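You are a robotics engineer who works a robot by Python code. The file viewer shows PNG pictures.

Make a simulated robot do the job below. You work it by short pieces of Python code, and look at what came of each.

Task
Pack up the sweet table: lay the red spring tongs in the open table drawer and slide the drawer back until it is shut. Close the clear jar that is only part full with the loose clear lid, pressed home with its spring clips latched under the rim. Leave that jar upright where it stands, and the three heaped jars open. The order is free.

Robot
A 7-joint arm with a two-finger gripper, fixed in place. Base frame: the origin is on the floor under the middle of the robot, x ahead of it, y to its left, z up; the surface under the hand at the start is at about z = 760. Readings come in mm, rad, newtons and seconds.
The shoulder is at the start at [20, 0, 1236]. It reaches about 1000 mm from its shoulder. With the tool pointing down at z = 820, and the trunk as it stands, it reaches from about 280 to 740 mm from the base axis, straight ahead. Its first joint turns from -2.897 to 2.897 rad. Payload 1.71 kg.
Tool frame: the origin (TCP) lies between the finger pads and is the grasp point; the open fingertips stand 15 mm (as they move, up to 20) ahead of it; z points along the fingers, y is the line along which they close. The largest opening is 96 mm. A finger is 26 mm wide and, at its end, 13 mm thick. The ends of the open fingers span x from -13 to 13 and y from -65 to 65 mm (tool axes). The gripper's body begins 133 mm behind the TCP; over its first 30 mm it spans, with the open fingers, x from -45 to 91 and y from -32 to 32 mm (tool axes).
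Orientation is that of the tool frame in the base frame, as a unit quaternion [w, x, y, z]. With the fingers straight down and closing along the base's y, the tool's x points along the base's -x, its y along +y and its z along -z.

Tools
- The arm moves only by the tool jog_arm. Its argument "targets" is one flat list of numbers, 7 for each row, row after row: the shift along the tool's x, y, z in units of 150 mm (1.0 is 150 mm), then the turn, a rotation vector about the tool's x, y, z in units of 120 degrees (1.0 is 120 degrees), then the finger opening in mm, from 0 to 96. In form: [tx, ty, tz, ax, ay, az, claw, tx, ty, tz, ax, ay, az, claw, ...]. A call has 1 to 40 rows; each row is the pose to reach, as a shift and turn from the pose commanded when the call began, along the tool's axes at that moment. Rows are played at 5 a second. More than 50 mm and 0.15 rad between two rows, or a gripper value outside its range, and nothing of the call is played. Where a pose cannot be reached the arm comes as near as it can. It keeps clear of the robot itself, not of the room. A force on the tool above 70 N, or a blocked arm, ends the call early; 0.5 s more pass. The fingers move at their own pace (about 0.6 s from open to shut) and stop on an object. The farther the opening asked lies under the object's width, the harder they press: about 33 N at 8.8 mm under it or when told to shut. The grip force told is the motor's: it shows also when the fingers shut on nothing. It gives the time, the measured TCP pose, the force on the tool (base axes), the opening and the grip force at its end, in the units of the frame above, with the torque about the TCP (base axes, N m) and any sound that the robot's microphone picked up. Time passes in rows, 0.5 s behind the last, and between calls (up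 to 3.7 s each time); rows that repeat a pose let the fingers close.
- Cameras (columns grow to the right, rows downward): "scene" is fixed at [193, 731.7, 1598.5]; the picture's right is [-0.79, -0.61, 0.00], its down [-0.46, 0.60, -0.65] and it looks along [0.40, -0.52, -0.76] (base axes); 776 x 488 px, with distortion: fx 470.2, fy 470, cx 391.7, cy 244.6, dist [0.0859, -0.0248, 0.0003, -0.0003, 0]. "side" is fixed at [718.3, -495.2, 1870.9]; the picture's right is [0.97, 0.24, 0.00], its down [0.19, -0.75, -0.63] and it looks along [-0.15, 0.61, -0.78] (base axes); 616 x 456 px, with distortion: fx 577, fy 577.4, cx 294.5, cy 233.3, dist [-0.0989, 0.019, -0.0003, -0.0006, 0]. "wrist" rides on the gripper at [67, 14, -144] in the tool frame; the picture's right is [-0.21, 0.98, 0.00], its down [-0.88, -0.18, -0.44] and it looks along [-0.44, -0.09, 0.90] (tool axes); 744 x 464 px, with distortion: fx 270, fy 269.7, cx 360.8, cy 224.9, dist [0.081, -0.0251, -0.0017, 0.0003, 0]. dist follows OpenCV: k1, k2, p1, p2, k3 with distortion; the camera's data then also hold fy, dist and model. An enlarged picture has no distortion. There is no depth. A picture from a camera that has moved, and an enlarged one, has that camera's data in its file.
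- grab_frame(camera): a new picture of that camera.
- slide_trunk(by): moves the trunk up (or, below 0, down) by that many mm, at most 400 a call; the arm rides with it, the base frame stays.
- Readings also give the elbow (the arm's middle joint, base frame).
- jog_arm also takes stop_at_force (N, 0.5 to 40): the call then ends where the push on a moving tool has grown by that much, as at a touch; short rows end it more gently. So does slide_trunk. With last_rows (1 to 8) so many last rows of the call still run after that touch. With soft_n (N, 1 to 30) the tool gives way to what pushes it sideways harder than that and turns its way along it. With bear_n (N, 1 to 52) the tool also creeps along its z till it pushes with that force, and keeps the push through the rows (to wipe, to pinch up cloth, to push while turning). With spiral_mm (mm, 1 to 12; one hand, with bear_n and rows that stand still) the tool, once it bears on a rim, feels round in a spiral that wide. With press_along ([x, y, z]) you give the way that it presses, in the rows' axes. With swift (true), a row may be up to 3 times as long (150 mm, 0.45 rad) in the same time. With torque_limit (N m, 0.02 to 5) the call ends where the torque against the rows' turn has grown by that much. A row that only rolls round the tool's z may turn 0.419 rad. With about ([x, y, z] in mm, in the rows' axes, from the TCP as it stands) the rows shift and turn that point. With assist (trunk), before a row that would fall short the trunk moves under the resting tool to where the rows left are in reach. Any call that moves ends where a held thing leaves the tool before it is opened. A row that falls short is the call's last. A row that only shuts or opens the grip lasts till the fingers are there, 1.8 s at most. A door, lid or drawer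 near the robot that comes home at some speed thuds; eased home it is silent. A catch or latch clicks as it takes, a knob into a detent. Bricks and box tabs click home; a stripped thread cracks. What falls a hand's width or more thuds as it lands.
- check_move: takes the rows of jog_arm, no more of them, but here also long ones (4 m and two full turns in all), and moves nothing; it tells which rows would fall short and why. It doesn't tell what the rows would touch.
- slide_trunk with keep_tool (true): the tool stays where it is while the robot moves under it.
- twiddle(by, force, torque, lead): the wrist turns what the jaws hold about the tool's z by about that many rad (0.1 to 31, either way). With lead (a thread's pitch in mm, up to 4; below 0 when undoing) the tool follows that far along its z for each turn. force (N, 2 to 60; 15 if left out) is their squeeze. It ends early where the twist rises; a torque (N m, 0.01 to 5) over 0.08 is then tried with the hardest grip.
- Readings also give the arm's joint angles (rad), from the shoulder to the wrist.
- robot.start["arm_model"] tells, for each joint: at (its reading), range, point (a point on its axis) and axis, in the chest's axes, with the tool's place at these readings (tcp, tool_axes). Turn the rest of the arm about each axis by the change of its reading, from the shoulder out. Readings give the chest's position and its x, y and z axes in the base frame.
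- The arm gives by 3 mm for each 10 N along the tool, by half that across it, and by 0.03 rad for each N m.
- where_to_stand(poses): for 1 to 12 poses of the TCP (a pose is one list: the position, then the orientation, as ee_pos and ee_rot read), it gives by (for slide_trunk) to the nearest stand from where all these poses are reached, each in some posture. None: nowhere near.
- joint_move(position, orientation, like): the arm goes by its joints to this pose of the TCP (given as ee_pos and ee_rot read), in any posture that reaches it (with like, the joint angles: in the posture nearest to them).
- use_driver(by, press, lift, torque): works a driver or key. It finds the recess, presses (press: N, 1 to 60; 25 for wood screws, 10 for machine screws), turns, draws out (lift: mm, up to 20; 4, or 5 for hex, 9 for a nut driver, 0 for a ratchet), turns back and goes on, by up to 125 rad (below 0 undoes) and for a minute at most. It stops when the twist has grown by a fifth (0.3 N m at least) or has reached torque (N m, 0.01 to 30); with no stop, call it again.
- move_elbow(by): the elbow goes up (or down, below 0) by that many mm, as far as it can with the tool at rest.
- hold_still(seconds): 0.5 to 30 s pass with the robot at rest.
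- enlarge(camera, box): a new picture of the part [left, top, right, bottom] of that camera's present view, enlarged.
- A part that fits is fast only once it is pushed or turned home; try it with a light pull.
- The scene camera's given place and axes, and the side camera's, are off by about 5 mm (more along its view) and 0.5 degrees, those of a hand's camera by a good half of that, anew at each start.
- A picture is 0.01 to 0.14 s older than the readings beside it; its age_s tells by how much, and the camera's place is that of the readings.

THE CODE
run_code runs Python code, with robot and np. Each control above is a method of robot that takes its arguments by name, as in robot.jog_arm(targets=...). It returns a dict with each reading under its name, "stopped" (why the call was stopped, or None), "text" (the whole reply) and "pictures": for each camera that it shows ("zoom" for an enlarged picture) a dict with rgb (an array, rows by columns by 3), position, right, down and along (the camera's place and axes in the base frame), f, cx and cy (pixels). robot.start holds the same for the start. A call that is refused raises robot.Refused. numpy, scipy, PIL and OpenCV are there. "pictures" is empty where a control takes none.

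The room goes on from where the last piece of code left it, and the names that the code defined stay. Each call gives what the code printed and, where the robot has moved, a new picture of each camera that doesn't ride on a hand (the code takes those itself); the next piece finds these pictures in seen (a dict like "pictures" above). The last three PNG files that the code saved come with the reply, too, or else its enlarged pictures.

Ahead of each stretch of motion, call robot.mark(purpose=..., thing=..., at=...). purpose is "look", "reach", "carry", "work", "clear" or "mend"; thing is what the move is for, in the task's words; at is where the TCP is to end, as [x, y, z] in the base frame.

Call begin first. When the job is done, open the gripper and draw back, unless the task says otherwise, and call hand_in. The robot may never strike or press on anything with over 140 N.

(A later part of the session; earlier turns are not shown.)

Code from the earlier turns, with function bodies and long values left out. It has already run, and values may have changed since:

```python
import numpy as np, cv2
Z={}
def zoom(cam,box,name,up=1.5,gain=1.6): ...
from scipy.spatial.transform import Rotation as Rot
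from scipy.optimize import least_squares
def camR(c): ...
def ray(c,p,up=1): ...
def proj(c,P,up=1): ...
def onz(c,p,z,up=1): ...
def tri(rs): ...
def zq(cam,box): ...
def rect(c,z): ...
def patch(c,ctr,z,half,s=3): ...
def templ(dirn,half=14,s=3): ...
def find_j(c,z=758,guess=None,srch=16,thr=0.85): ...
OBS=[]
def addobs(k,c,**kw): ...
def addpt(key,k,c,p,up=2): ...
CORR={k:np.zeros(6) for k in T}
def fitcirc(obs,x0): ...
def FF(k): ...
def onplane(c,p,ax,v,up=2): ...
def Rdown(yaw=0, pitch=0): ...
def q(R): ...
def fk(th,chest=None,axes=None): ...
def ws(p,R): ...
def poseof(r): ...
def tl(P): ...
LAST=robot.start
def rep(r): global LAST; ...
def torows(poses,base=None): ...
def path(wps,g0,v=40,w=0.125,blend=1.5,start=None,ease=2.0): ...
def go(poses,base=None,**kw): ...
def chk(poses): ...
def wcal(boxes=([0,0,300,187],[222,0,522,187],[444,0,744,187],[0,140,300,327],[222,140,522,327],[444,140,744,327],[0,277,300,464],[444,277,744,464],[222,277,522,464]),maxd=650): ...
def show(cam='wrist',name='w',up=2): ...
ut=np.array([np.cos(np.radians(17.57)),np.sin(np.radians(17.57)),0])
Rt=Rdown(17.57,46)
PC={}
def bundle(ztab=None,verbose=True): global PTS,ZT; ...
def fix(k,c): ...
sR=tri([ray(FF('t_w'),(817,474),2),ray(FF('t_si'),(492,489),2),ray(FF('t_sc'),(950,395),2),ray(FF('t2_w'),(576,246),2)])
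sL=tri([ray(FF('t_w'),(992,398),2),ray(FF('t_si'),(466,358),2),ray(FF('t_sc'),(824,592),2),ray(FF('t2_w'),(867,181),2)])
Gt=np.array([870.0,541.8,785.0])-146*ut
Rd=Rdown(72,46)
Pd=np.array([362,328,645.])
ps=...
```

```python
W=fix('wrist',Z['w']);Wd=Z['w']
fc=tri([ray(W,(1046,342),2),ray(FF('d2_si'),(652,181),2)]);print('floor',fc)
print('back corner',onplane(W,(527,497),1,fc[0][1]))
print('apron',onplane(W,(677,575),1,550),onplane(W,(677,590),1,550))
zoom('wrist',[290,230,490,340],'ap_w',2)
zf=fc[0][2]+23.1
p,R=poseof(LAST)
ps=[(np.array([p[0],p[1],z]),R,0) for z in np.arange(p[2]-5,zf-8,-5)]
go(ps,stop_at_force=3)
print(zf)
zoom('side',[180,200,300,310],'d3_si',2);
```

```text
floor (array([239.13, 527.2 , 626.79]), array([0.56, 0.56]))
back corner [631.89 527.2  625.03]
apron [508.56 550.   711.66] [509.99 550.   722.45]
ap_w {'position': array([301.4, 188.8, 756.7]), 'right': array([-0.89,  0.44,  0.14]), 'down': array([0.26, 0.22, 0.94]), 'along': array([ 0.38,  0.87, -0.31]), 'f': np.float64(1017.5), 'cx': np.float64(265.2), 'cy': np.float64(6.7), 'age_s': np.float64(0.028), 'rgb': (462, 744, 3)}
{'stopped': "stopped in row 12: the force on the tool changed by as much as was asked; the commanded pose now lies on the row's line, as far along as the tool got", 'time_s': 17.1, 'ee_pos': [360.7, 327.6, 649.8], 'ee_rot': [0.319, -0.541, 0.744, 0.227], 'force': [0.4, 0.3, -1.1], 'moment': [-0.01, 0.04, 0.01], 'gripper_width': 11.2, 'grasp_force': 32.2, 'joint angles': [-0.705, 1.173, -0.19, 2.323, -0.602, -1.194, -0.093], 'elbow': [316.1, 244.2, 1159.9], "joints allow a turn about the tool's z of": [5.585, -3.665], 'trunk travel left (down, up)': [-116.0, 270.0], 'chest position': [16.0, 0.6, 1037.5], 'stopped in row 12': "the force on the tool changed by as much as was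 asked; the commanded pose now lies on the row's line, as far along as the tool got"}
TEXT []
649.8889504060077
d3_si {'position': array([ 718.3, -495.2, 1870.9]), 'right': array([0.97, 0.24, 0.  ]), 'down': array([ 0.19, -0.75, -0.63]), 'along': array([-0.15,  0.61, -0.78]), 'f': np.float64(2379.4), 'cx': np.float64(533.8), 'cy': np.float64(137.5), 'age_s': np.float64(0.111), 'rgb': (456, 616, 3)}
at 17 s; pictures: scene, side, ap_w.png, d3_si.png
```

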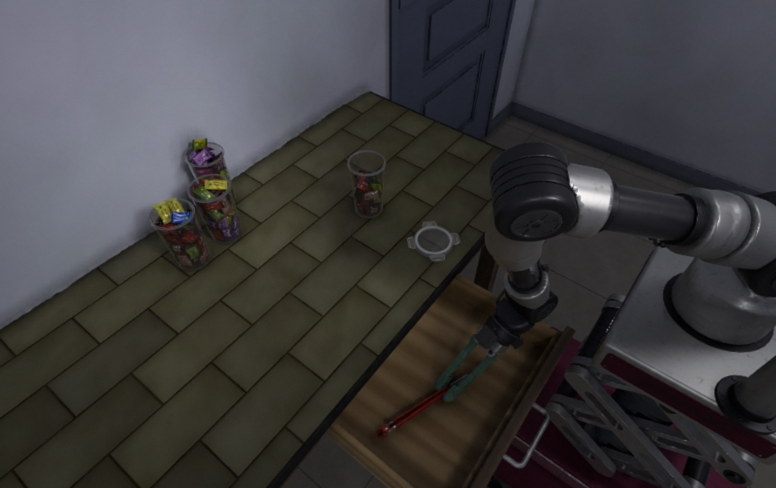

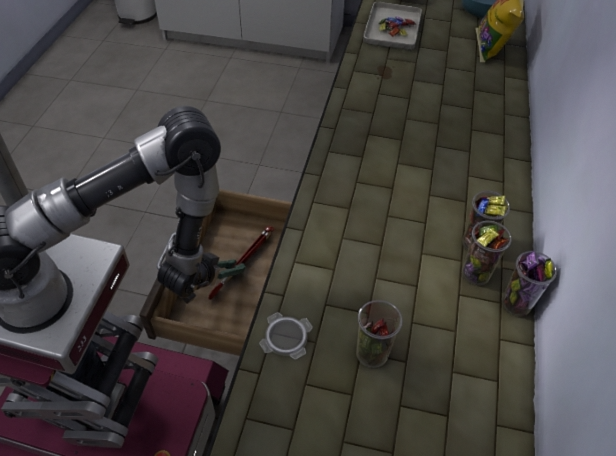

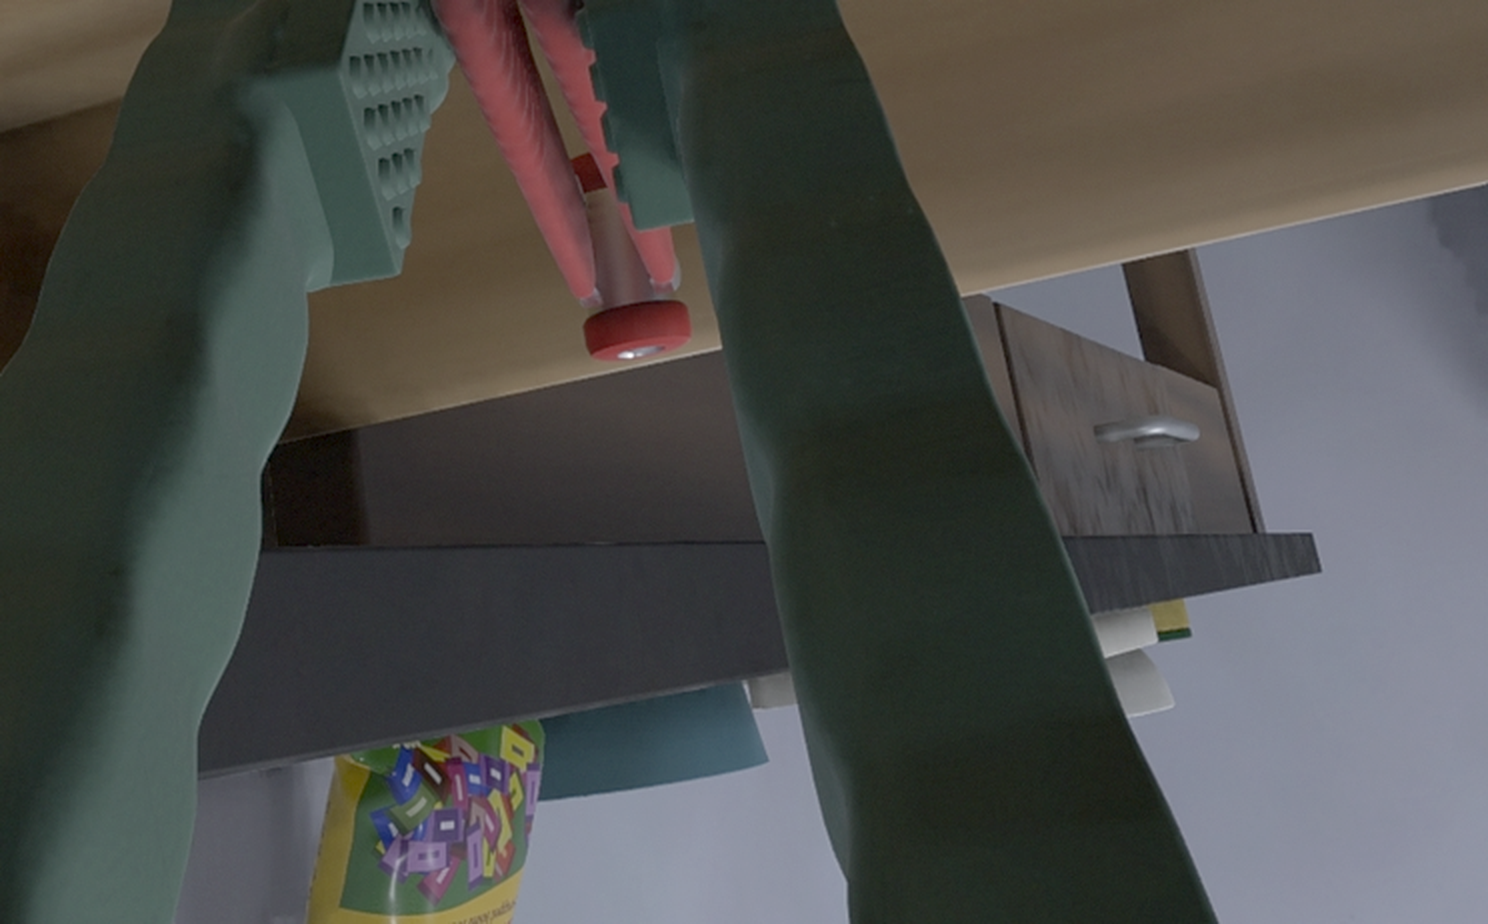

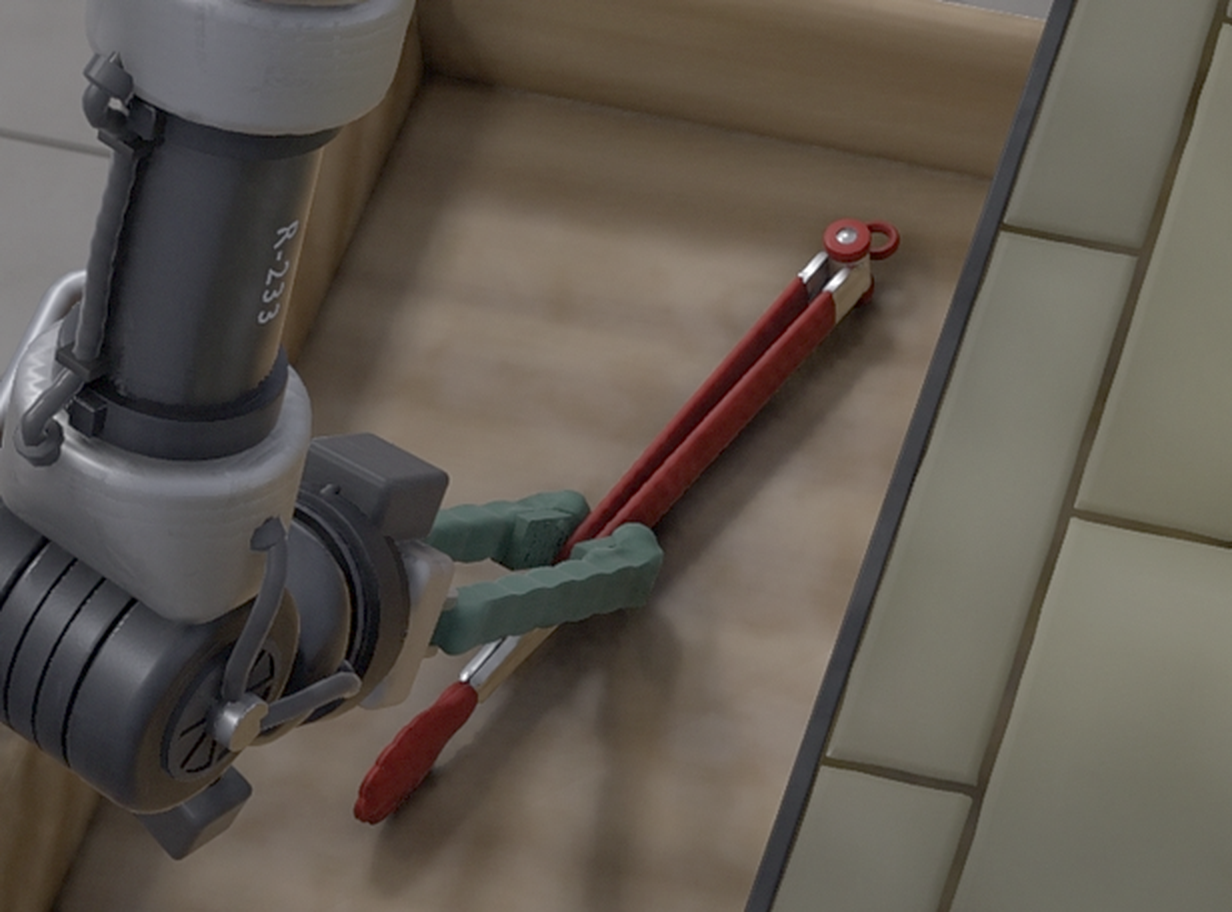

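```python
a,b=FF('d_sc'),FF('d_si')
h1=tri([ray(a,(1158,660),2),ray(b,(381,455),2)])[0];h2=tri([ray(a,(1040,878),2),ray(b,(452,302),2)])[0]
hb=onz(FF('h_sc'),(885,570),(h1[2]+h2[2])/2,2);print(h1,h2,hb,tri([ray(a,(1288,289),2),ray(b,(290,675),2)]))
hy=(h1[1]+h2[1])/2
p,R=poseof(LAST);Rh=Rdown(0,15);Ph=np.array([135,hy,660.])
robot.mark(purpose='clear',thing='red spring tongs',at=[float(p[0]),float(p[1]),720.])
ps1=[(p,R,g) for g in (22,36,52,68)]
ps2=path([(p+[0,0,62],R,68),(np.array([300,322,780]),Rdown(48,34),55),(np.array([150,hy,785]),Rdown(10,18),35),(np.array([135,hy,720]),Rh,30),(Ph,Rh,30)],68,v=40,w=0.135)
for x in ps2: print(x[0],x[2])
chk(ps1+ps2)
print(robot.check_move(targets=torows(ps2+[(np.array([x,hy,660]),Rh,30) for x in range(165,480,30)]))['text'])
```

```text
[177.26 260.38 671.53] [175.13 373.02 671.5 ] [173.13 317.36 671.52] (array([209.09,  89.39, 724.52]), array([0.15, 0.15]))
[360.7 327.6 659.3] 68.0
[360.01 327.54 686.62] 67.85
[352.56 326.85 716.74] 66.26
[337.4  325.45 737.98] 63.01
[320.39 323.88 757.09] 59.37
[301.61 322.41 773.1 ] 55.72
[277.93 321.23 780.48] 52.08
[250.72 320.26 781.64] 48.43
[223.35 319.29 782.55] 44.78
[195.99 318.32 783.47] 41.13
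[169.22 317.39 783.17] 37.51
[149.55 316.82 768.09] 34.17
[139.36 316.7  735.06] 31.45
[135.41 316.7  696.8 ] 30.14
[135.   316.7  669.12] 30.0
[135.  316.7 660. ] 30.0
20 would fall short: row 10, 11, 12, 13, 14, 15, 16, 17 (row 10: joint 4 at its end (1 is at the shoulder); short by 18.0 mm and 0.087 rad; another posture of the arm reaches the last pose; with assist the robot looks for a place from which the rows are in reach)
would fall short: row 6, 7, 8, 9, 10, 11, 12, 13 (row 6: joint 4 at its end (1 is at the shoulder); short by 18.0 mm and 0.087 rad; another posture of the arm reaches the last pose; with assist the robot looks for a place from which the rows are in reach)
at 17 s; pictures: scene, side
```

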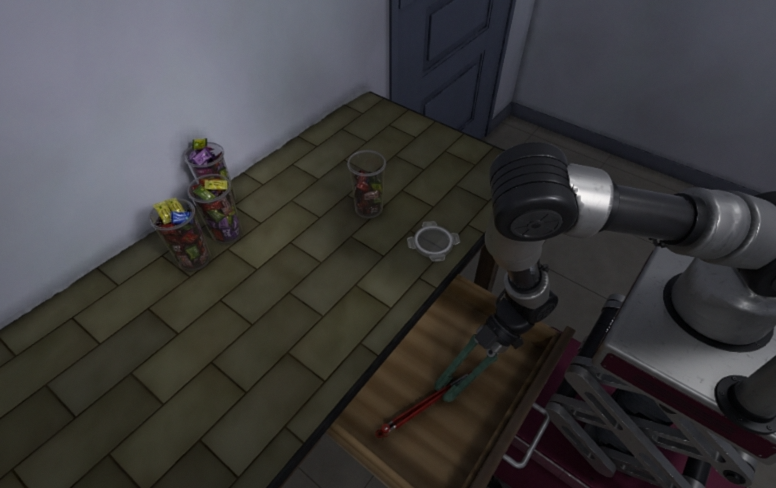

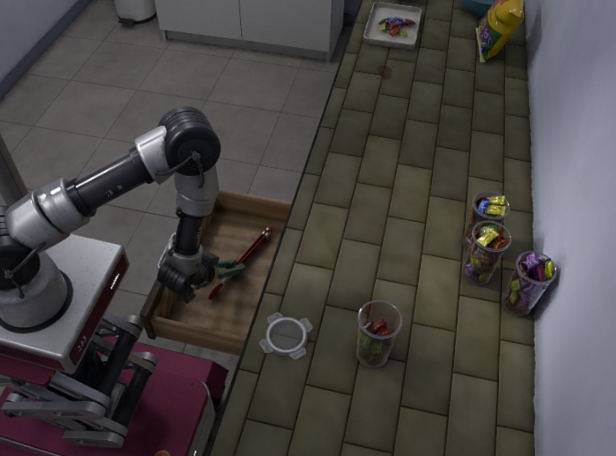

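```python
Ph=np.array([138,hy+6,660.])
ps2=path([(p+[0,0,55],Rdown(68,42),68),(np.array([310,345,775]),Rdown(30,20),55),(np.array([152,358,782]),Rdown(3,14),35),(np.array([138,345,720]),Rh,30),(Ph,Rh,30)],68,v=42,w=0.14)
for x in ps2: print(x[0],x[2])
t=robot.check_move(targets=torows(ps1+ps2+[(np.array([x,hy+6,660]),Rh,30) for x in range(165,480,30)]))['text'];print(t)
if 'every row' in t:
    robot.mark(purpose='clear',thing='red spring tongs',at=[float(v) for v in p])
    go(ps1)
    robot.mark(purpose='reach',thing='table drawer',at=[float(v) for v in Ph])
    go(ps2)
    show();zoom('scene',[320,230,640,487],'d4_sc',2)
```

```text
[360.7  327.6  659.92] 68.0
[359.72 327.94 686.79] 67.75
[354.58 329.7  711.69] 66.43
[345.84 332.7  725.37] 64.19
[336.75 335.82 737.96] 61.86
[327.67 338.94 750.54] 59.53
[318.52 342.06 763.1 ] 57.19
[300.37 345.24 772.61] 54.05
[266.88 348.55 776.91] 49.54
[226.04 351.91 778.72] 44.37
[185.58 355.13 780.04] 39.23
[155.9  354.45 767.56] 34.76
[142.37 347.65 735.55] 31.56
[138.39 336.1  696.83] 30.14
[138.   326.08 669.1 ] 30.0
[138.  322.7 660. ] 30.0
every row is in reach
{'stopped': None, 'time_s': 18.9, 'ee_pos': [360.9, 327.8, 650.3], 'ee_rot': [0.317, -0.542, 0.744, 0.228], 'force': [1.0, 0.1, 0.4], 'mean force': [0.04, 0.0, -0.13], 'moment': [0.01, -0.01, -0.05], 'gripper_width': 68.3, 'grasp_force': 0.1, 'joint angles': [-0.707, 1.168, -0.19, 2.323, -0.604, -1.187, -0.089], 'elbow': [318.8, 244.5, 1159.5], "joints allow a turn about the tool's z of": [5.585, -3.665], 'trunk travel left (down, up)': [-116.0, 270.0], 'chest position': [15.9, 0.6, 1037.6]}
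TEXT []
{'stopped': None, 'time_s': 26.0, 'ee_pos': [137.7, 322.6, 660.5], 'ee_rot': [0.129, 0.002, 0.992, 0.002], 'force': [0.5, 0.2, 0.3], 'moment': [0.02, 0.02, 0.01], 'gripper_width': 31.3, 'grasp_force': 0.2, 'joint angles': [-0.613, 1.351, 0.951, 2.391, -1.927, 1.267, 3.047], 'elbow': [326.1, 255.6, 1104.2], "joints allow a turn about the tool's z of": [0.0, -6.109], 'trunk travel left (down, up)': [-116.0, 270.0], 'chest position': [17.0, -0.9, 1036.5]}
TEXT []
d4_sc {'position': array([ 193. ,  731.7, 1598.5]), 'right': array([-0.79, -0.61,  0.  ]), 'down': array([-0.46,  0.6 , -0.65]), 'along': array([ 0.4 , -0.52, -0.76]), 'f': np.float64(910.4), 'cx': np.float64(221.7), 'cy': np.float64(28.0), 'age_s': np.float64(0.074), 'rgb': (487, 776, 3)}
at 26 s; pictures: scene, side, w.png, d4_sc.png
```

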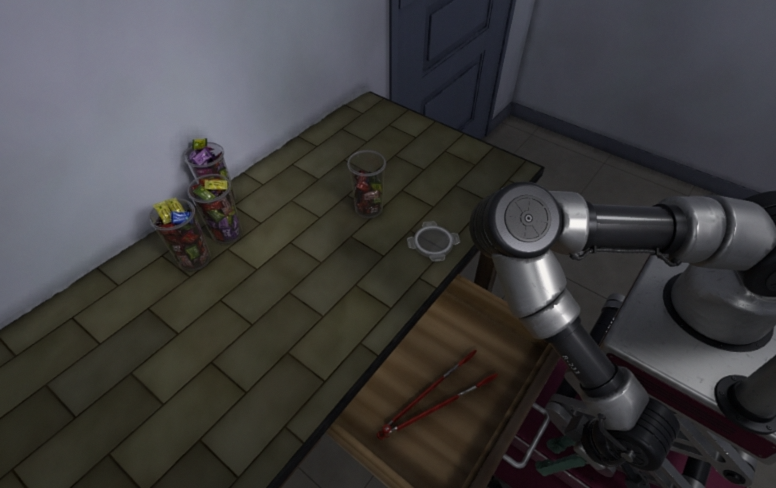

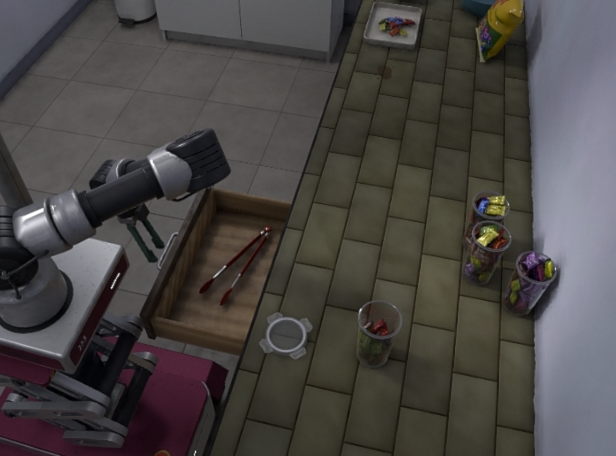

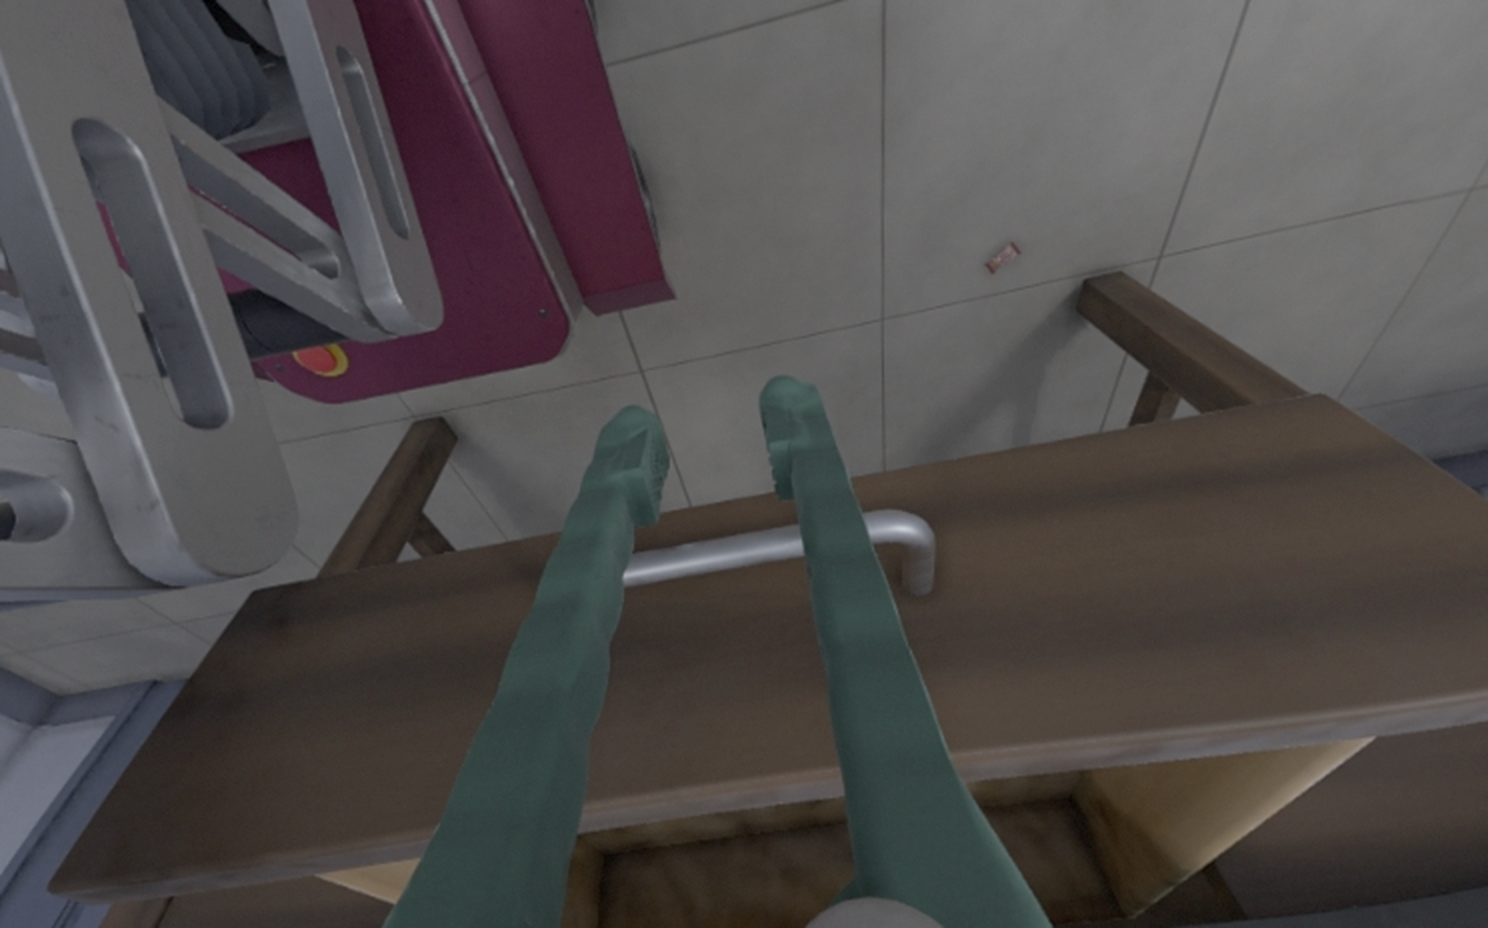

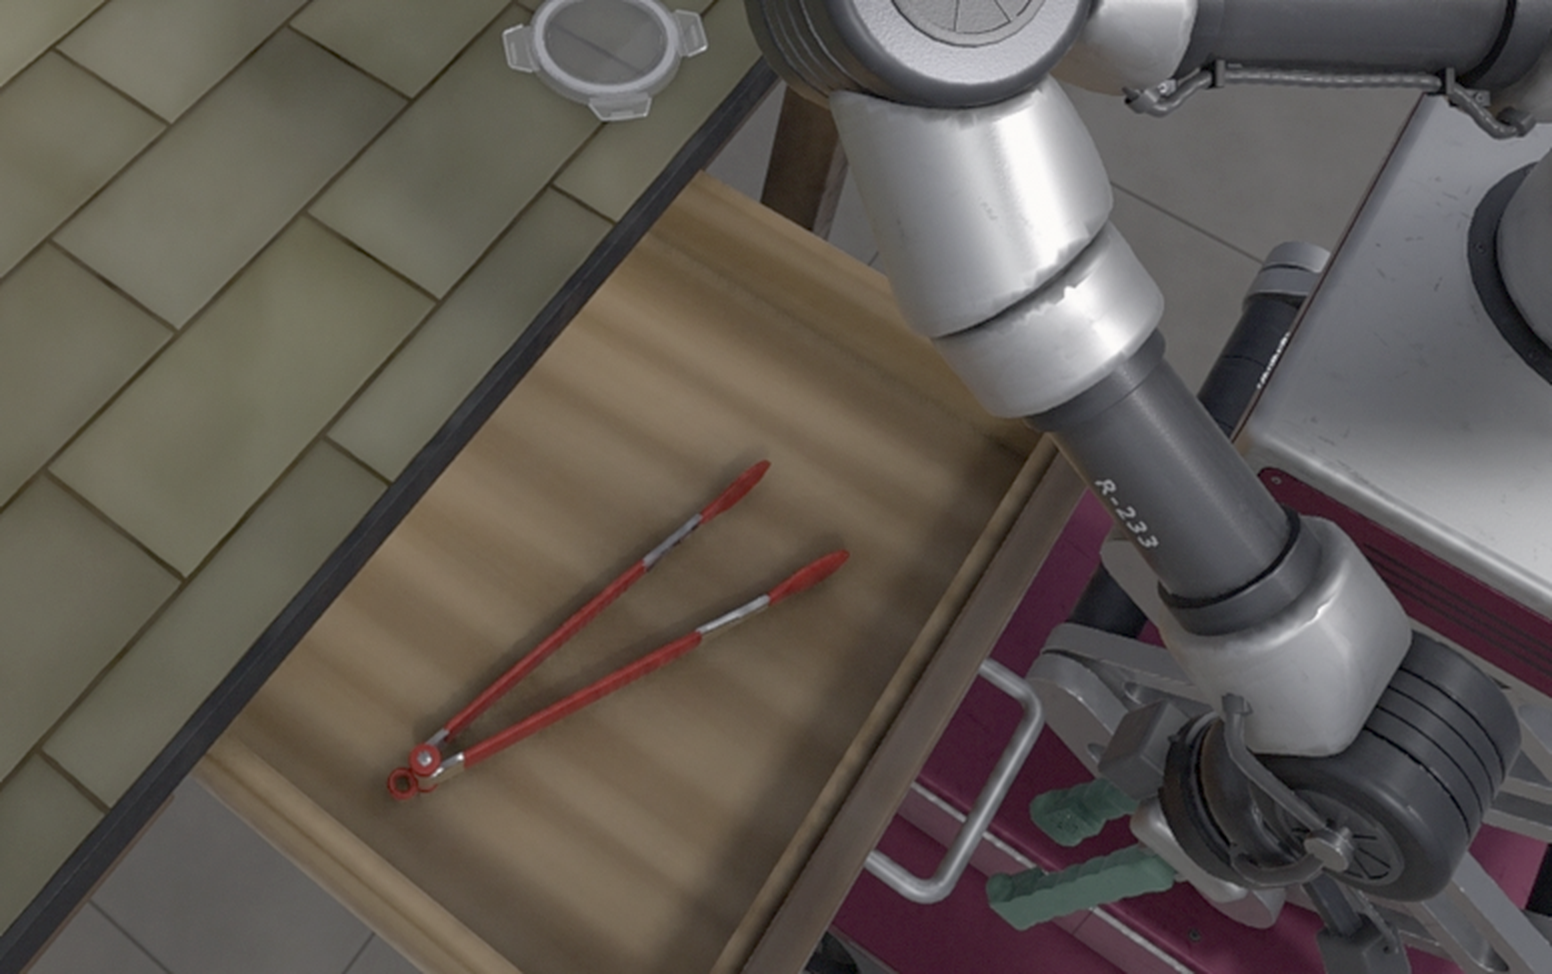

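```python
p,R=poseof(LAST)
xs=[144,151,158,166,177,192,212,236,262,288,314,340,364,386,404,418,428,434]
ps=[(np.array([x,hy+6,660]),Rh,30) for x in xs]
t=robot.check_move(targets=torows(ps+[(np.array([470,hy+6,660]),Rh,30)]))['text'];print(t)
if 'every row' in t:
    robot.mark(purpose='work',thing='table drawer',at=[458.,float(hy+6),660.])
    r=go(ps)
    show()
```

```text
every row is in reach
{'stopped': None, 'time_s': 30.1, 'ee_pos': [432.6, 322.6, 659.9], 'ee_rot': [0.132, -0.002, 0.991, -0.003], 'force': [-1.9, -1.5, -0.7], 'moment': [-0.01, -0.06, 0.05], 'gripper_width': 30.2, 'grasp_force': 0.1, 'joint angles': [-0.171, 1.201, 0.805, 1.958, -1.78, 0.878, 2.155], 'elbow': [393.8, 94.0, 1157.0], "joints allow a turn about the tool's z of": [1.222, -5.061], 'trunk travel left (down, up)': [-116.0, 270.0], 'chest position': [17.0, -1.0, 1036.2]}
TEXT []
at 30 s; pictures: scene, side, w.png
```

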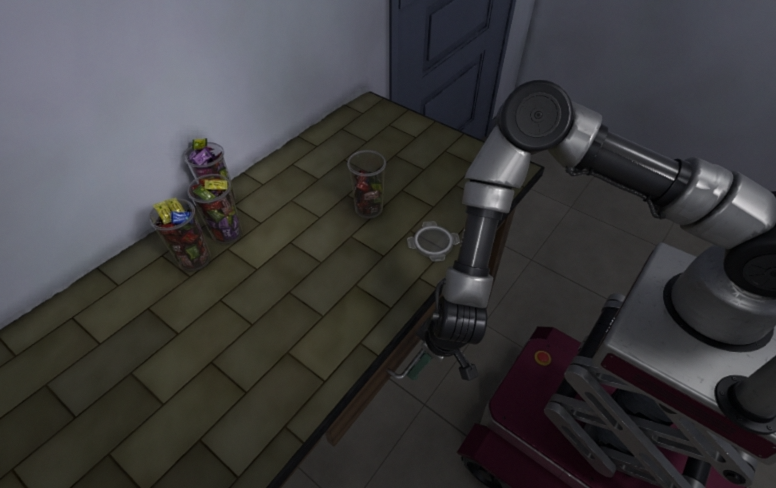

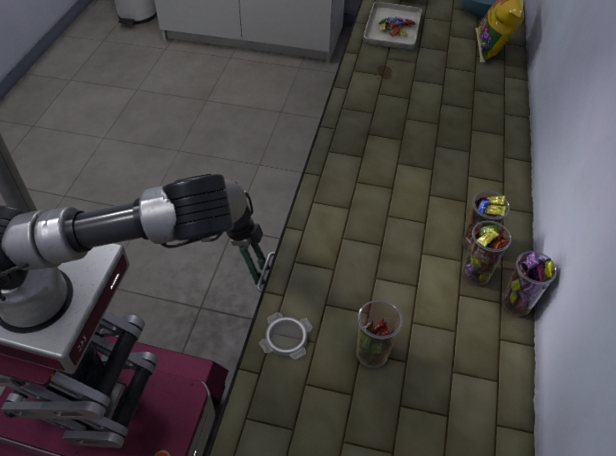

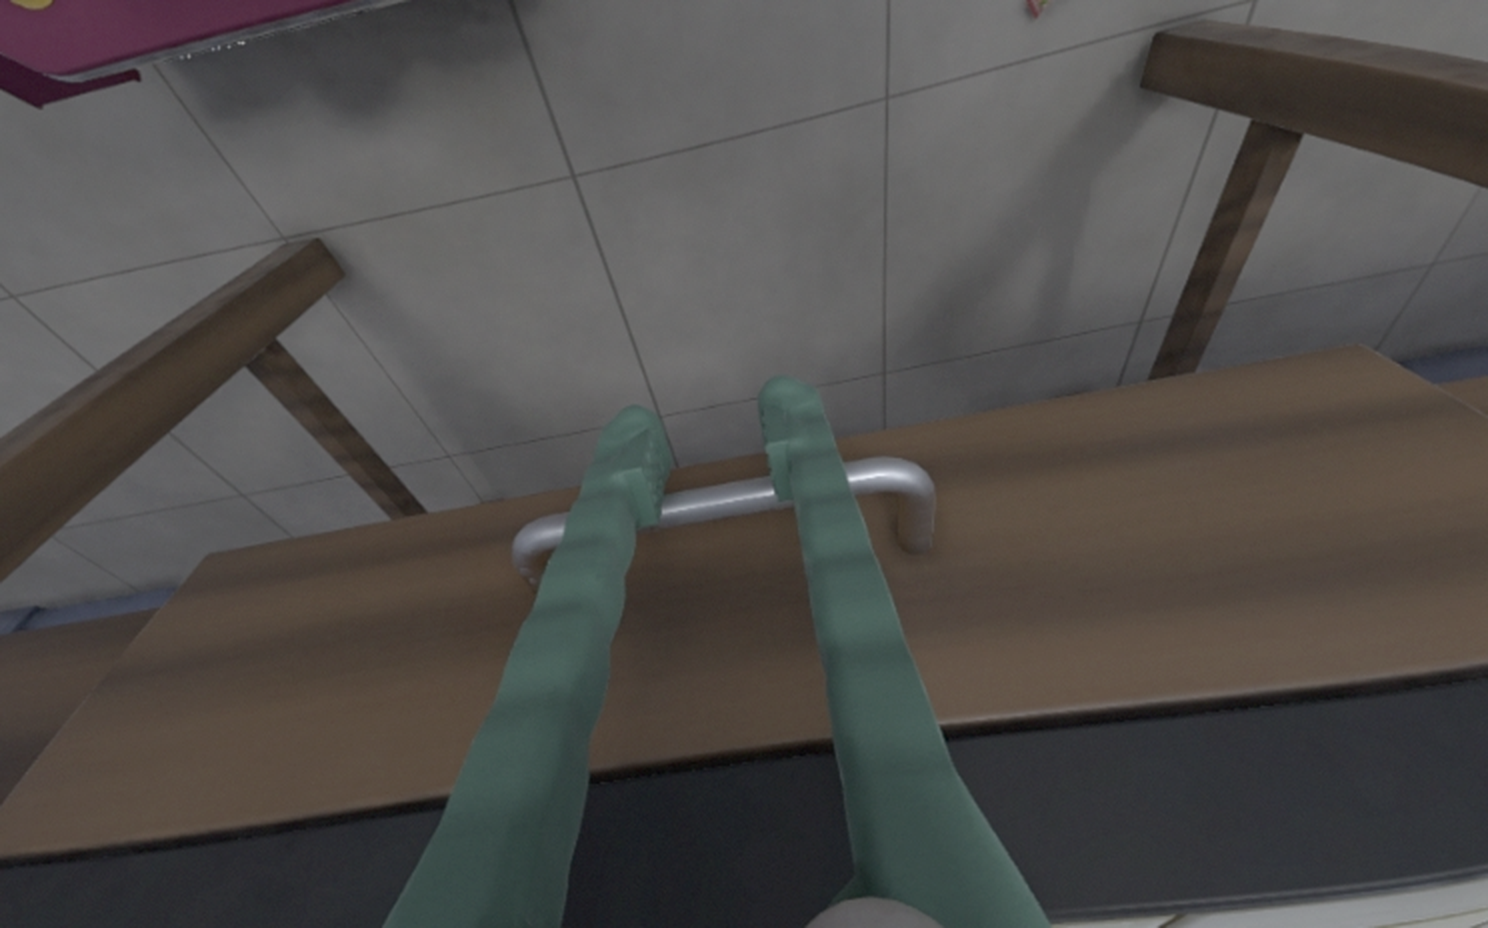

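```python
p,R=poseof(LAST)
ps=[(p+[d,0,0],R,30) for d in np.arange(4,41,4)]
r=go(ps,stop_at_force=12)
show()
zoom('scene',[290,330,450,470],'d5_sc',2)
zoom('wrist',[600,130,744,230],'d5_w',2);
```

```text
{'stopped': "stopped in row 10: the force on the tool changed by as much as was asked; the commanded pose now lies on the row's line, as far along as the tool got", 'time_s': 32.7, 'ee_pos': [462.1, 322.9, 659.0], 'ee_rot': [0.129, -0.005, 0.992, -0.002], 'force': [-4.4, 0.4, -2.5], 'moment': [-0.01, -0.04, 0.07], 'gripper_width': 30.2, 'grasp_force': 0.1, 'joint angles': [-0.145, 1.211, 0.808, 1.883, -1.73, 0.86, 2.037], 'elbow': [397.7, 84.1, 1153.9], "joints allow a turn about the tool's z of": [1.047, -4.887], 'trunk travel left (down, up)': [-116.0, 270.0], 'chest position': [17.8, -0.2, 1035.8], 'heard': 'thud', 'stopped in row 10': "the force on the tool changed by as much as was asked; the commanded pose now lies on the row's line, as far along as the tool got"}
TEXT []
d5_sc {'position': array([ 193. ,  731.7, 1598.5]), 'right': array([-0.79, -0.61,  0.  ]), 'down': array([-0.46,  0.6 , -0.65]), 'along': array([ 0.4 , -0.52, -0.76]), 'f': np.float64(1678.3), 'cx': np.float64(464.6), 'cy': np.float64(-302.8), 'age_s': np.float64(0.101), 'rgb': (487, 776, 3)}
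d5_w {'position': array([359.8, 335.6, 780.9]), 'right': array([0.19, 0.98, 0.05]), 'down': array([ 0.73, -0.17,  0.66]), 'along': array([ 0.65, -0.09, -0.75]), 'f': np.float64(1303.9), 'cx': np.float64(-1045.6), 'cy': np.float64(434.7), 'age_s': np.float64(0.02), 'rgb': (462, 744, 3)}
at 33 s; pictures: scene, side, w.png, d5_sc.png, d5_w.png
```

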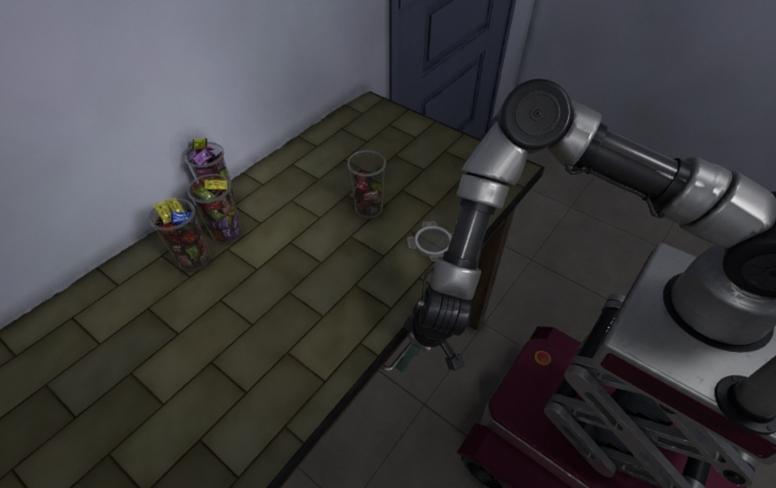

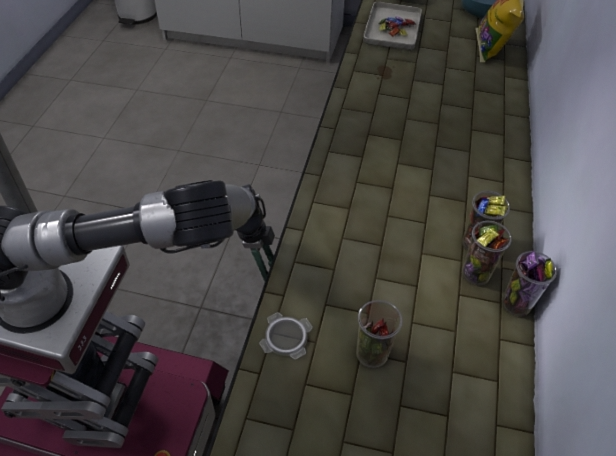

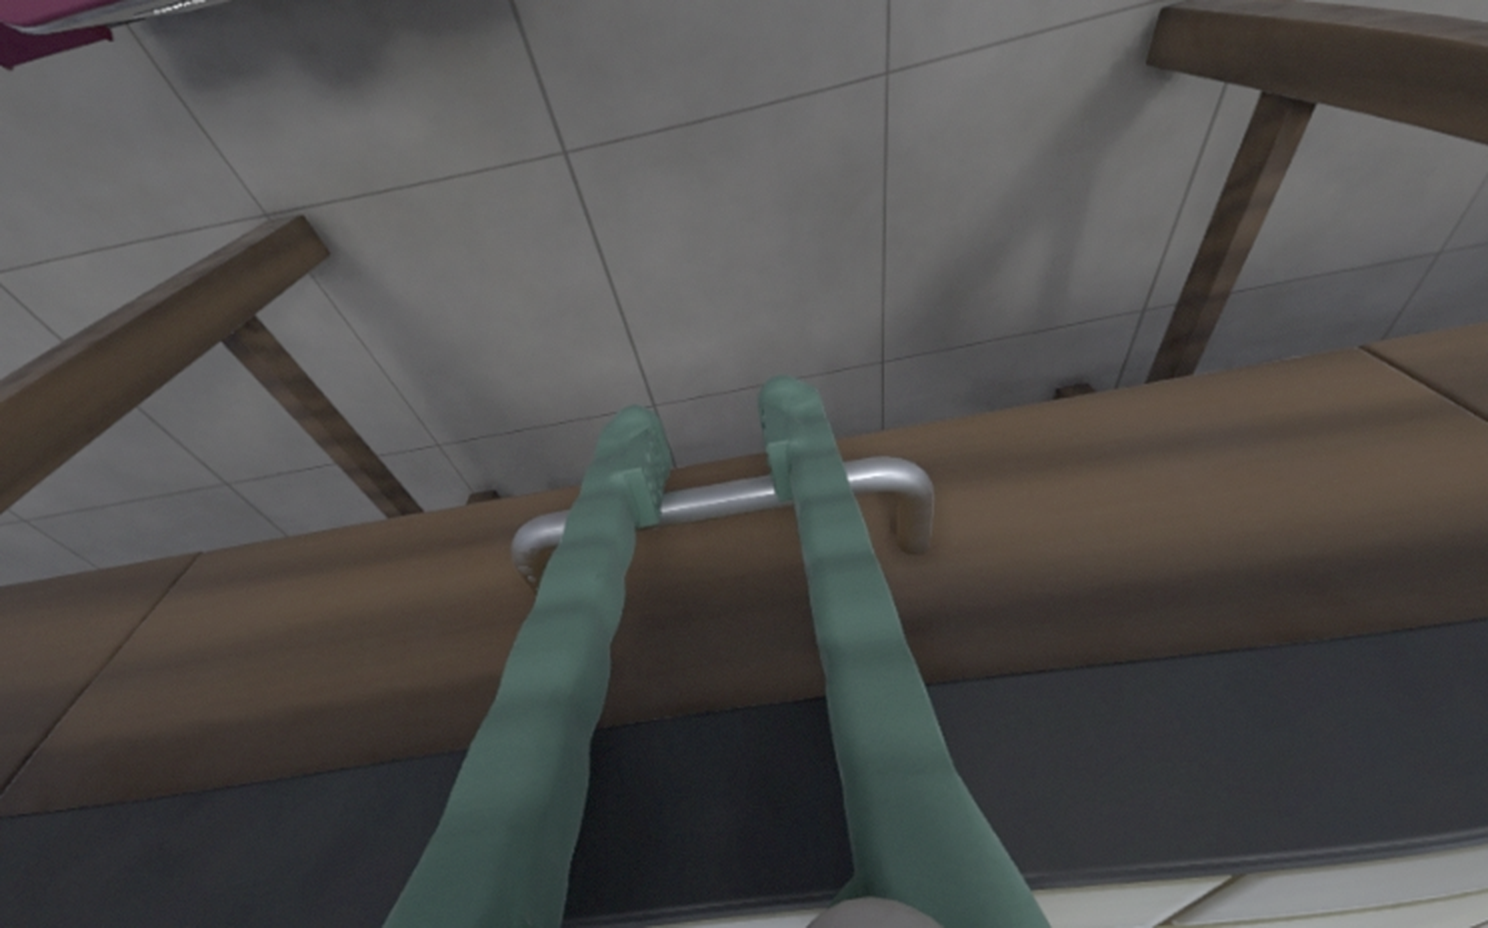

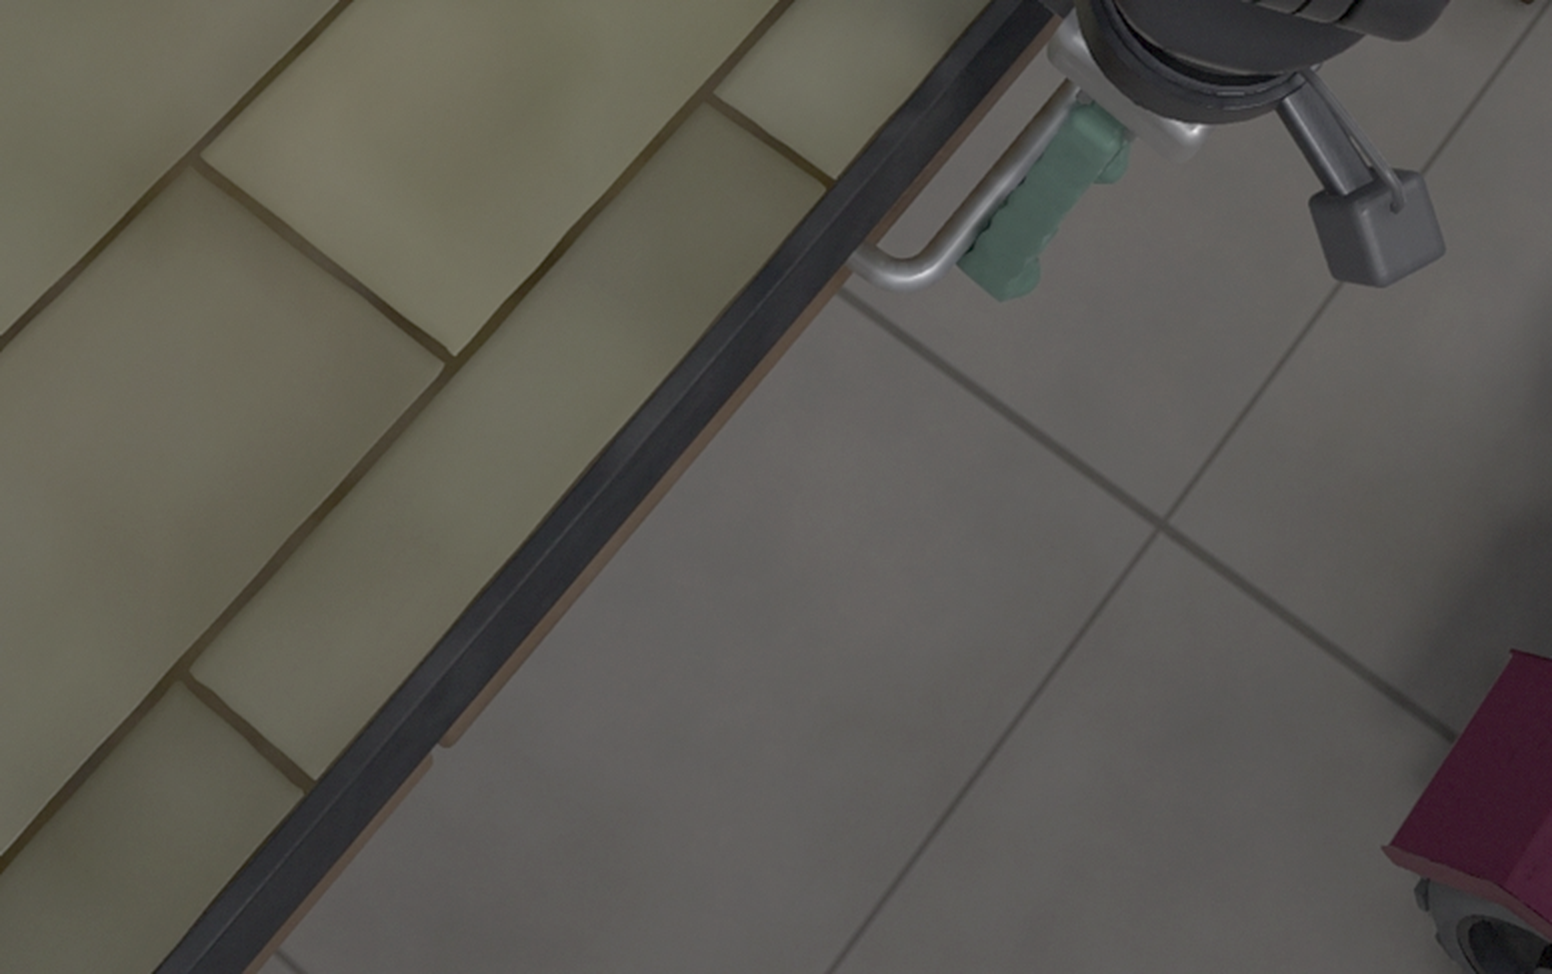

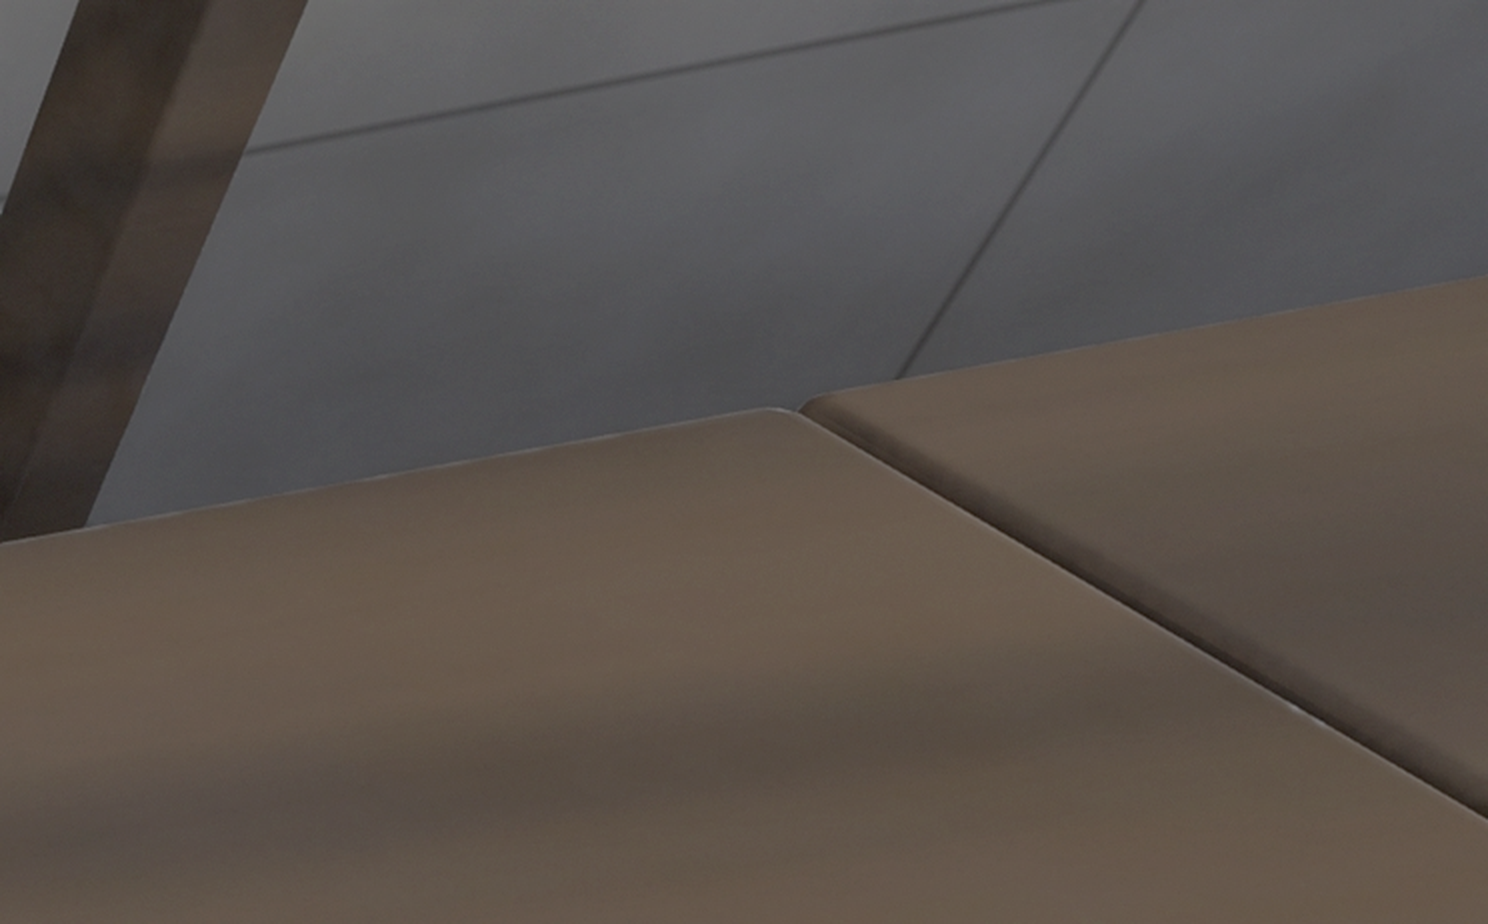

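```python
p,R=poseof(LAST)
robot.mark(purpose='clear',thing='table drawer',at=[437.,318.,812.])
go(path([(np.array([437,318,672.]),Rh,45)],30,v=25))
rep(robot.slide_trunk(by=140))
LC=np.mean([PTS[f'L{i}'] for i in range(16)],0)
F={k:FF(k) for k in ('jar_w','jar_si','jar_sc')}
JC=fitcirc([(F['jar_w'],[(479,640),(720,840),(790,386),(560,460)]),(F['jar_si'],[(595,60),(863,295),(630,495),(366,255)]),(F['jar_sc'],[(770,85),(994,235),(765,394),(538,245)])],[750,100,920,42])[0];print(LC,JC)
for pt in (2,4,5,6,7,8,10):
    ps=path([(np.array([LC[0],LC[1],820]),Rdown(0,pt),96),(np.array([680,100,945]),Rdown(0,pt),96),(np.array([JC[0],JC[1],945]),Rdown(0,pt),96),(np.array([JC[0],JC[1],900]),Rdown(0,pt),96)],45)
    print(pt,end=' ');chk(ps)
```

```text
{'stopped': None, 'time_s': 33.8, 'ee_pos': [437.3, 319.3, 672.7], 'ee_rot': [0.134, 0.004, 0.991, 0.0], 'force': [-0.9, -0.2, 0.8], 'moment': [0.01, 0.0, -0.01], 'gripper_width': 43.3, 'grasp_force': 0.0, 'joint angles': [-0.15, 1.169, 0.82, 1.976, -1.765, 0.876, 2.15], 'elbow': [391.1, 85.6, 1169.0], "joints allow a turn about the tool's z of": [1.222, -5.061], 'trunk travel left (down, up)': [-116.0, 270.0], 'chest position': [17.9, -0.2, 1035.8]}
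TEXT []
{'stopped': None, 'time_s': 36.0, 'ee_pos': [437.9, 319.2, 811.2], 'ee_rot': [0.134, 0.003, 0.991, 0.0], 'force': [-1.1, 0.6, 0.2], 'moment': [-0.01, -0.02, -0.01], 'gripper_width': 43.3, 'grasp_force': 0.1, 'joint angles': [-0.15, 1.175, 0.82, 1.979, -1.77, 0.878, 2.155], 'elbow': [394.4, 82.6, 1308.7], 'trunk travel left (down, up)': [-256.0, 130.0], 'chest position': [19.5, -0.3, 1176.8]}
TEXT []
[559.9  98.5 768.5] [748.85 103.77 904.92  43.51]
2 16 every row is in reach
4 16 every row is in reach
5 16 every row is in reach
6 16 every row is in reach
7 16 every row is in reach
8 16 every row is in reach
10 16 every row is in reach
at 36 s; pictures: scene, side
```

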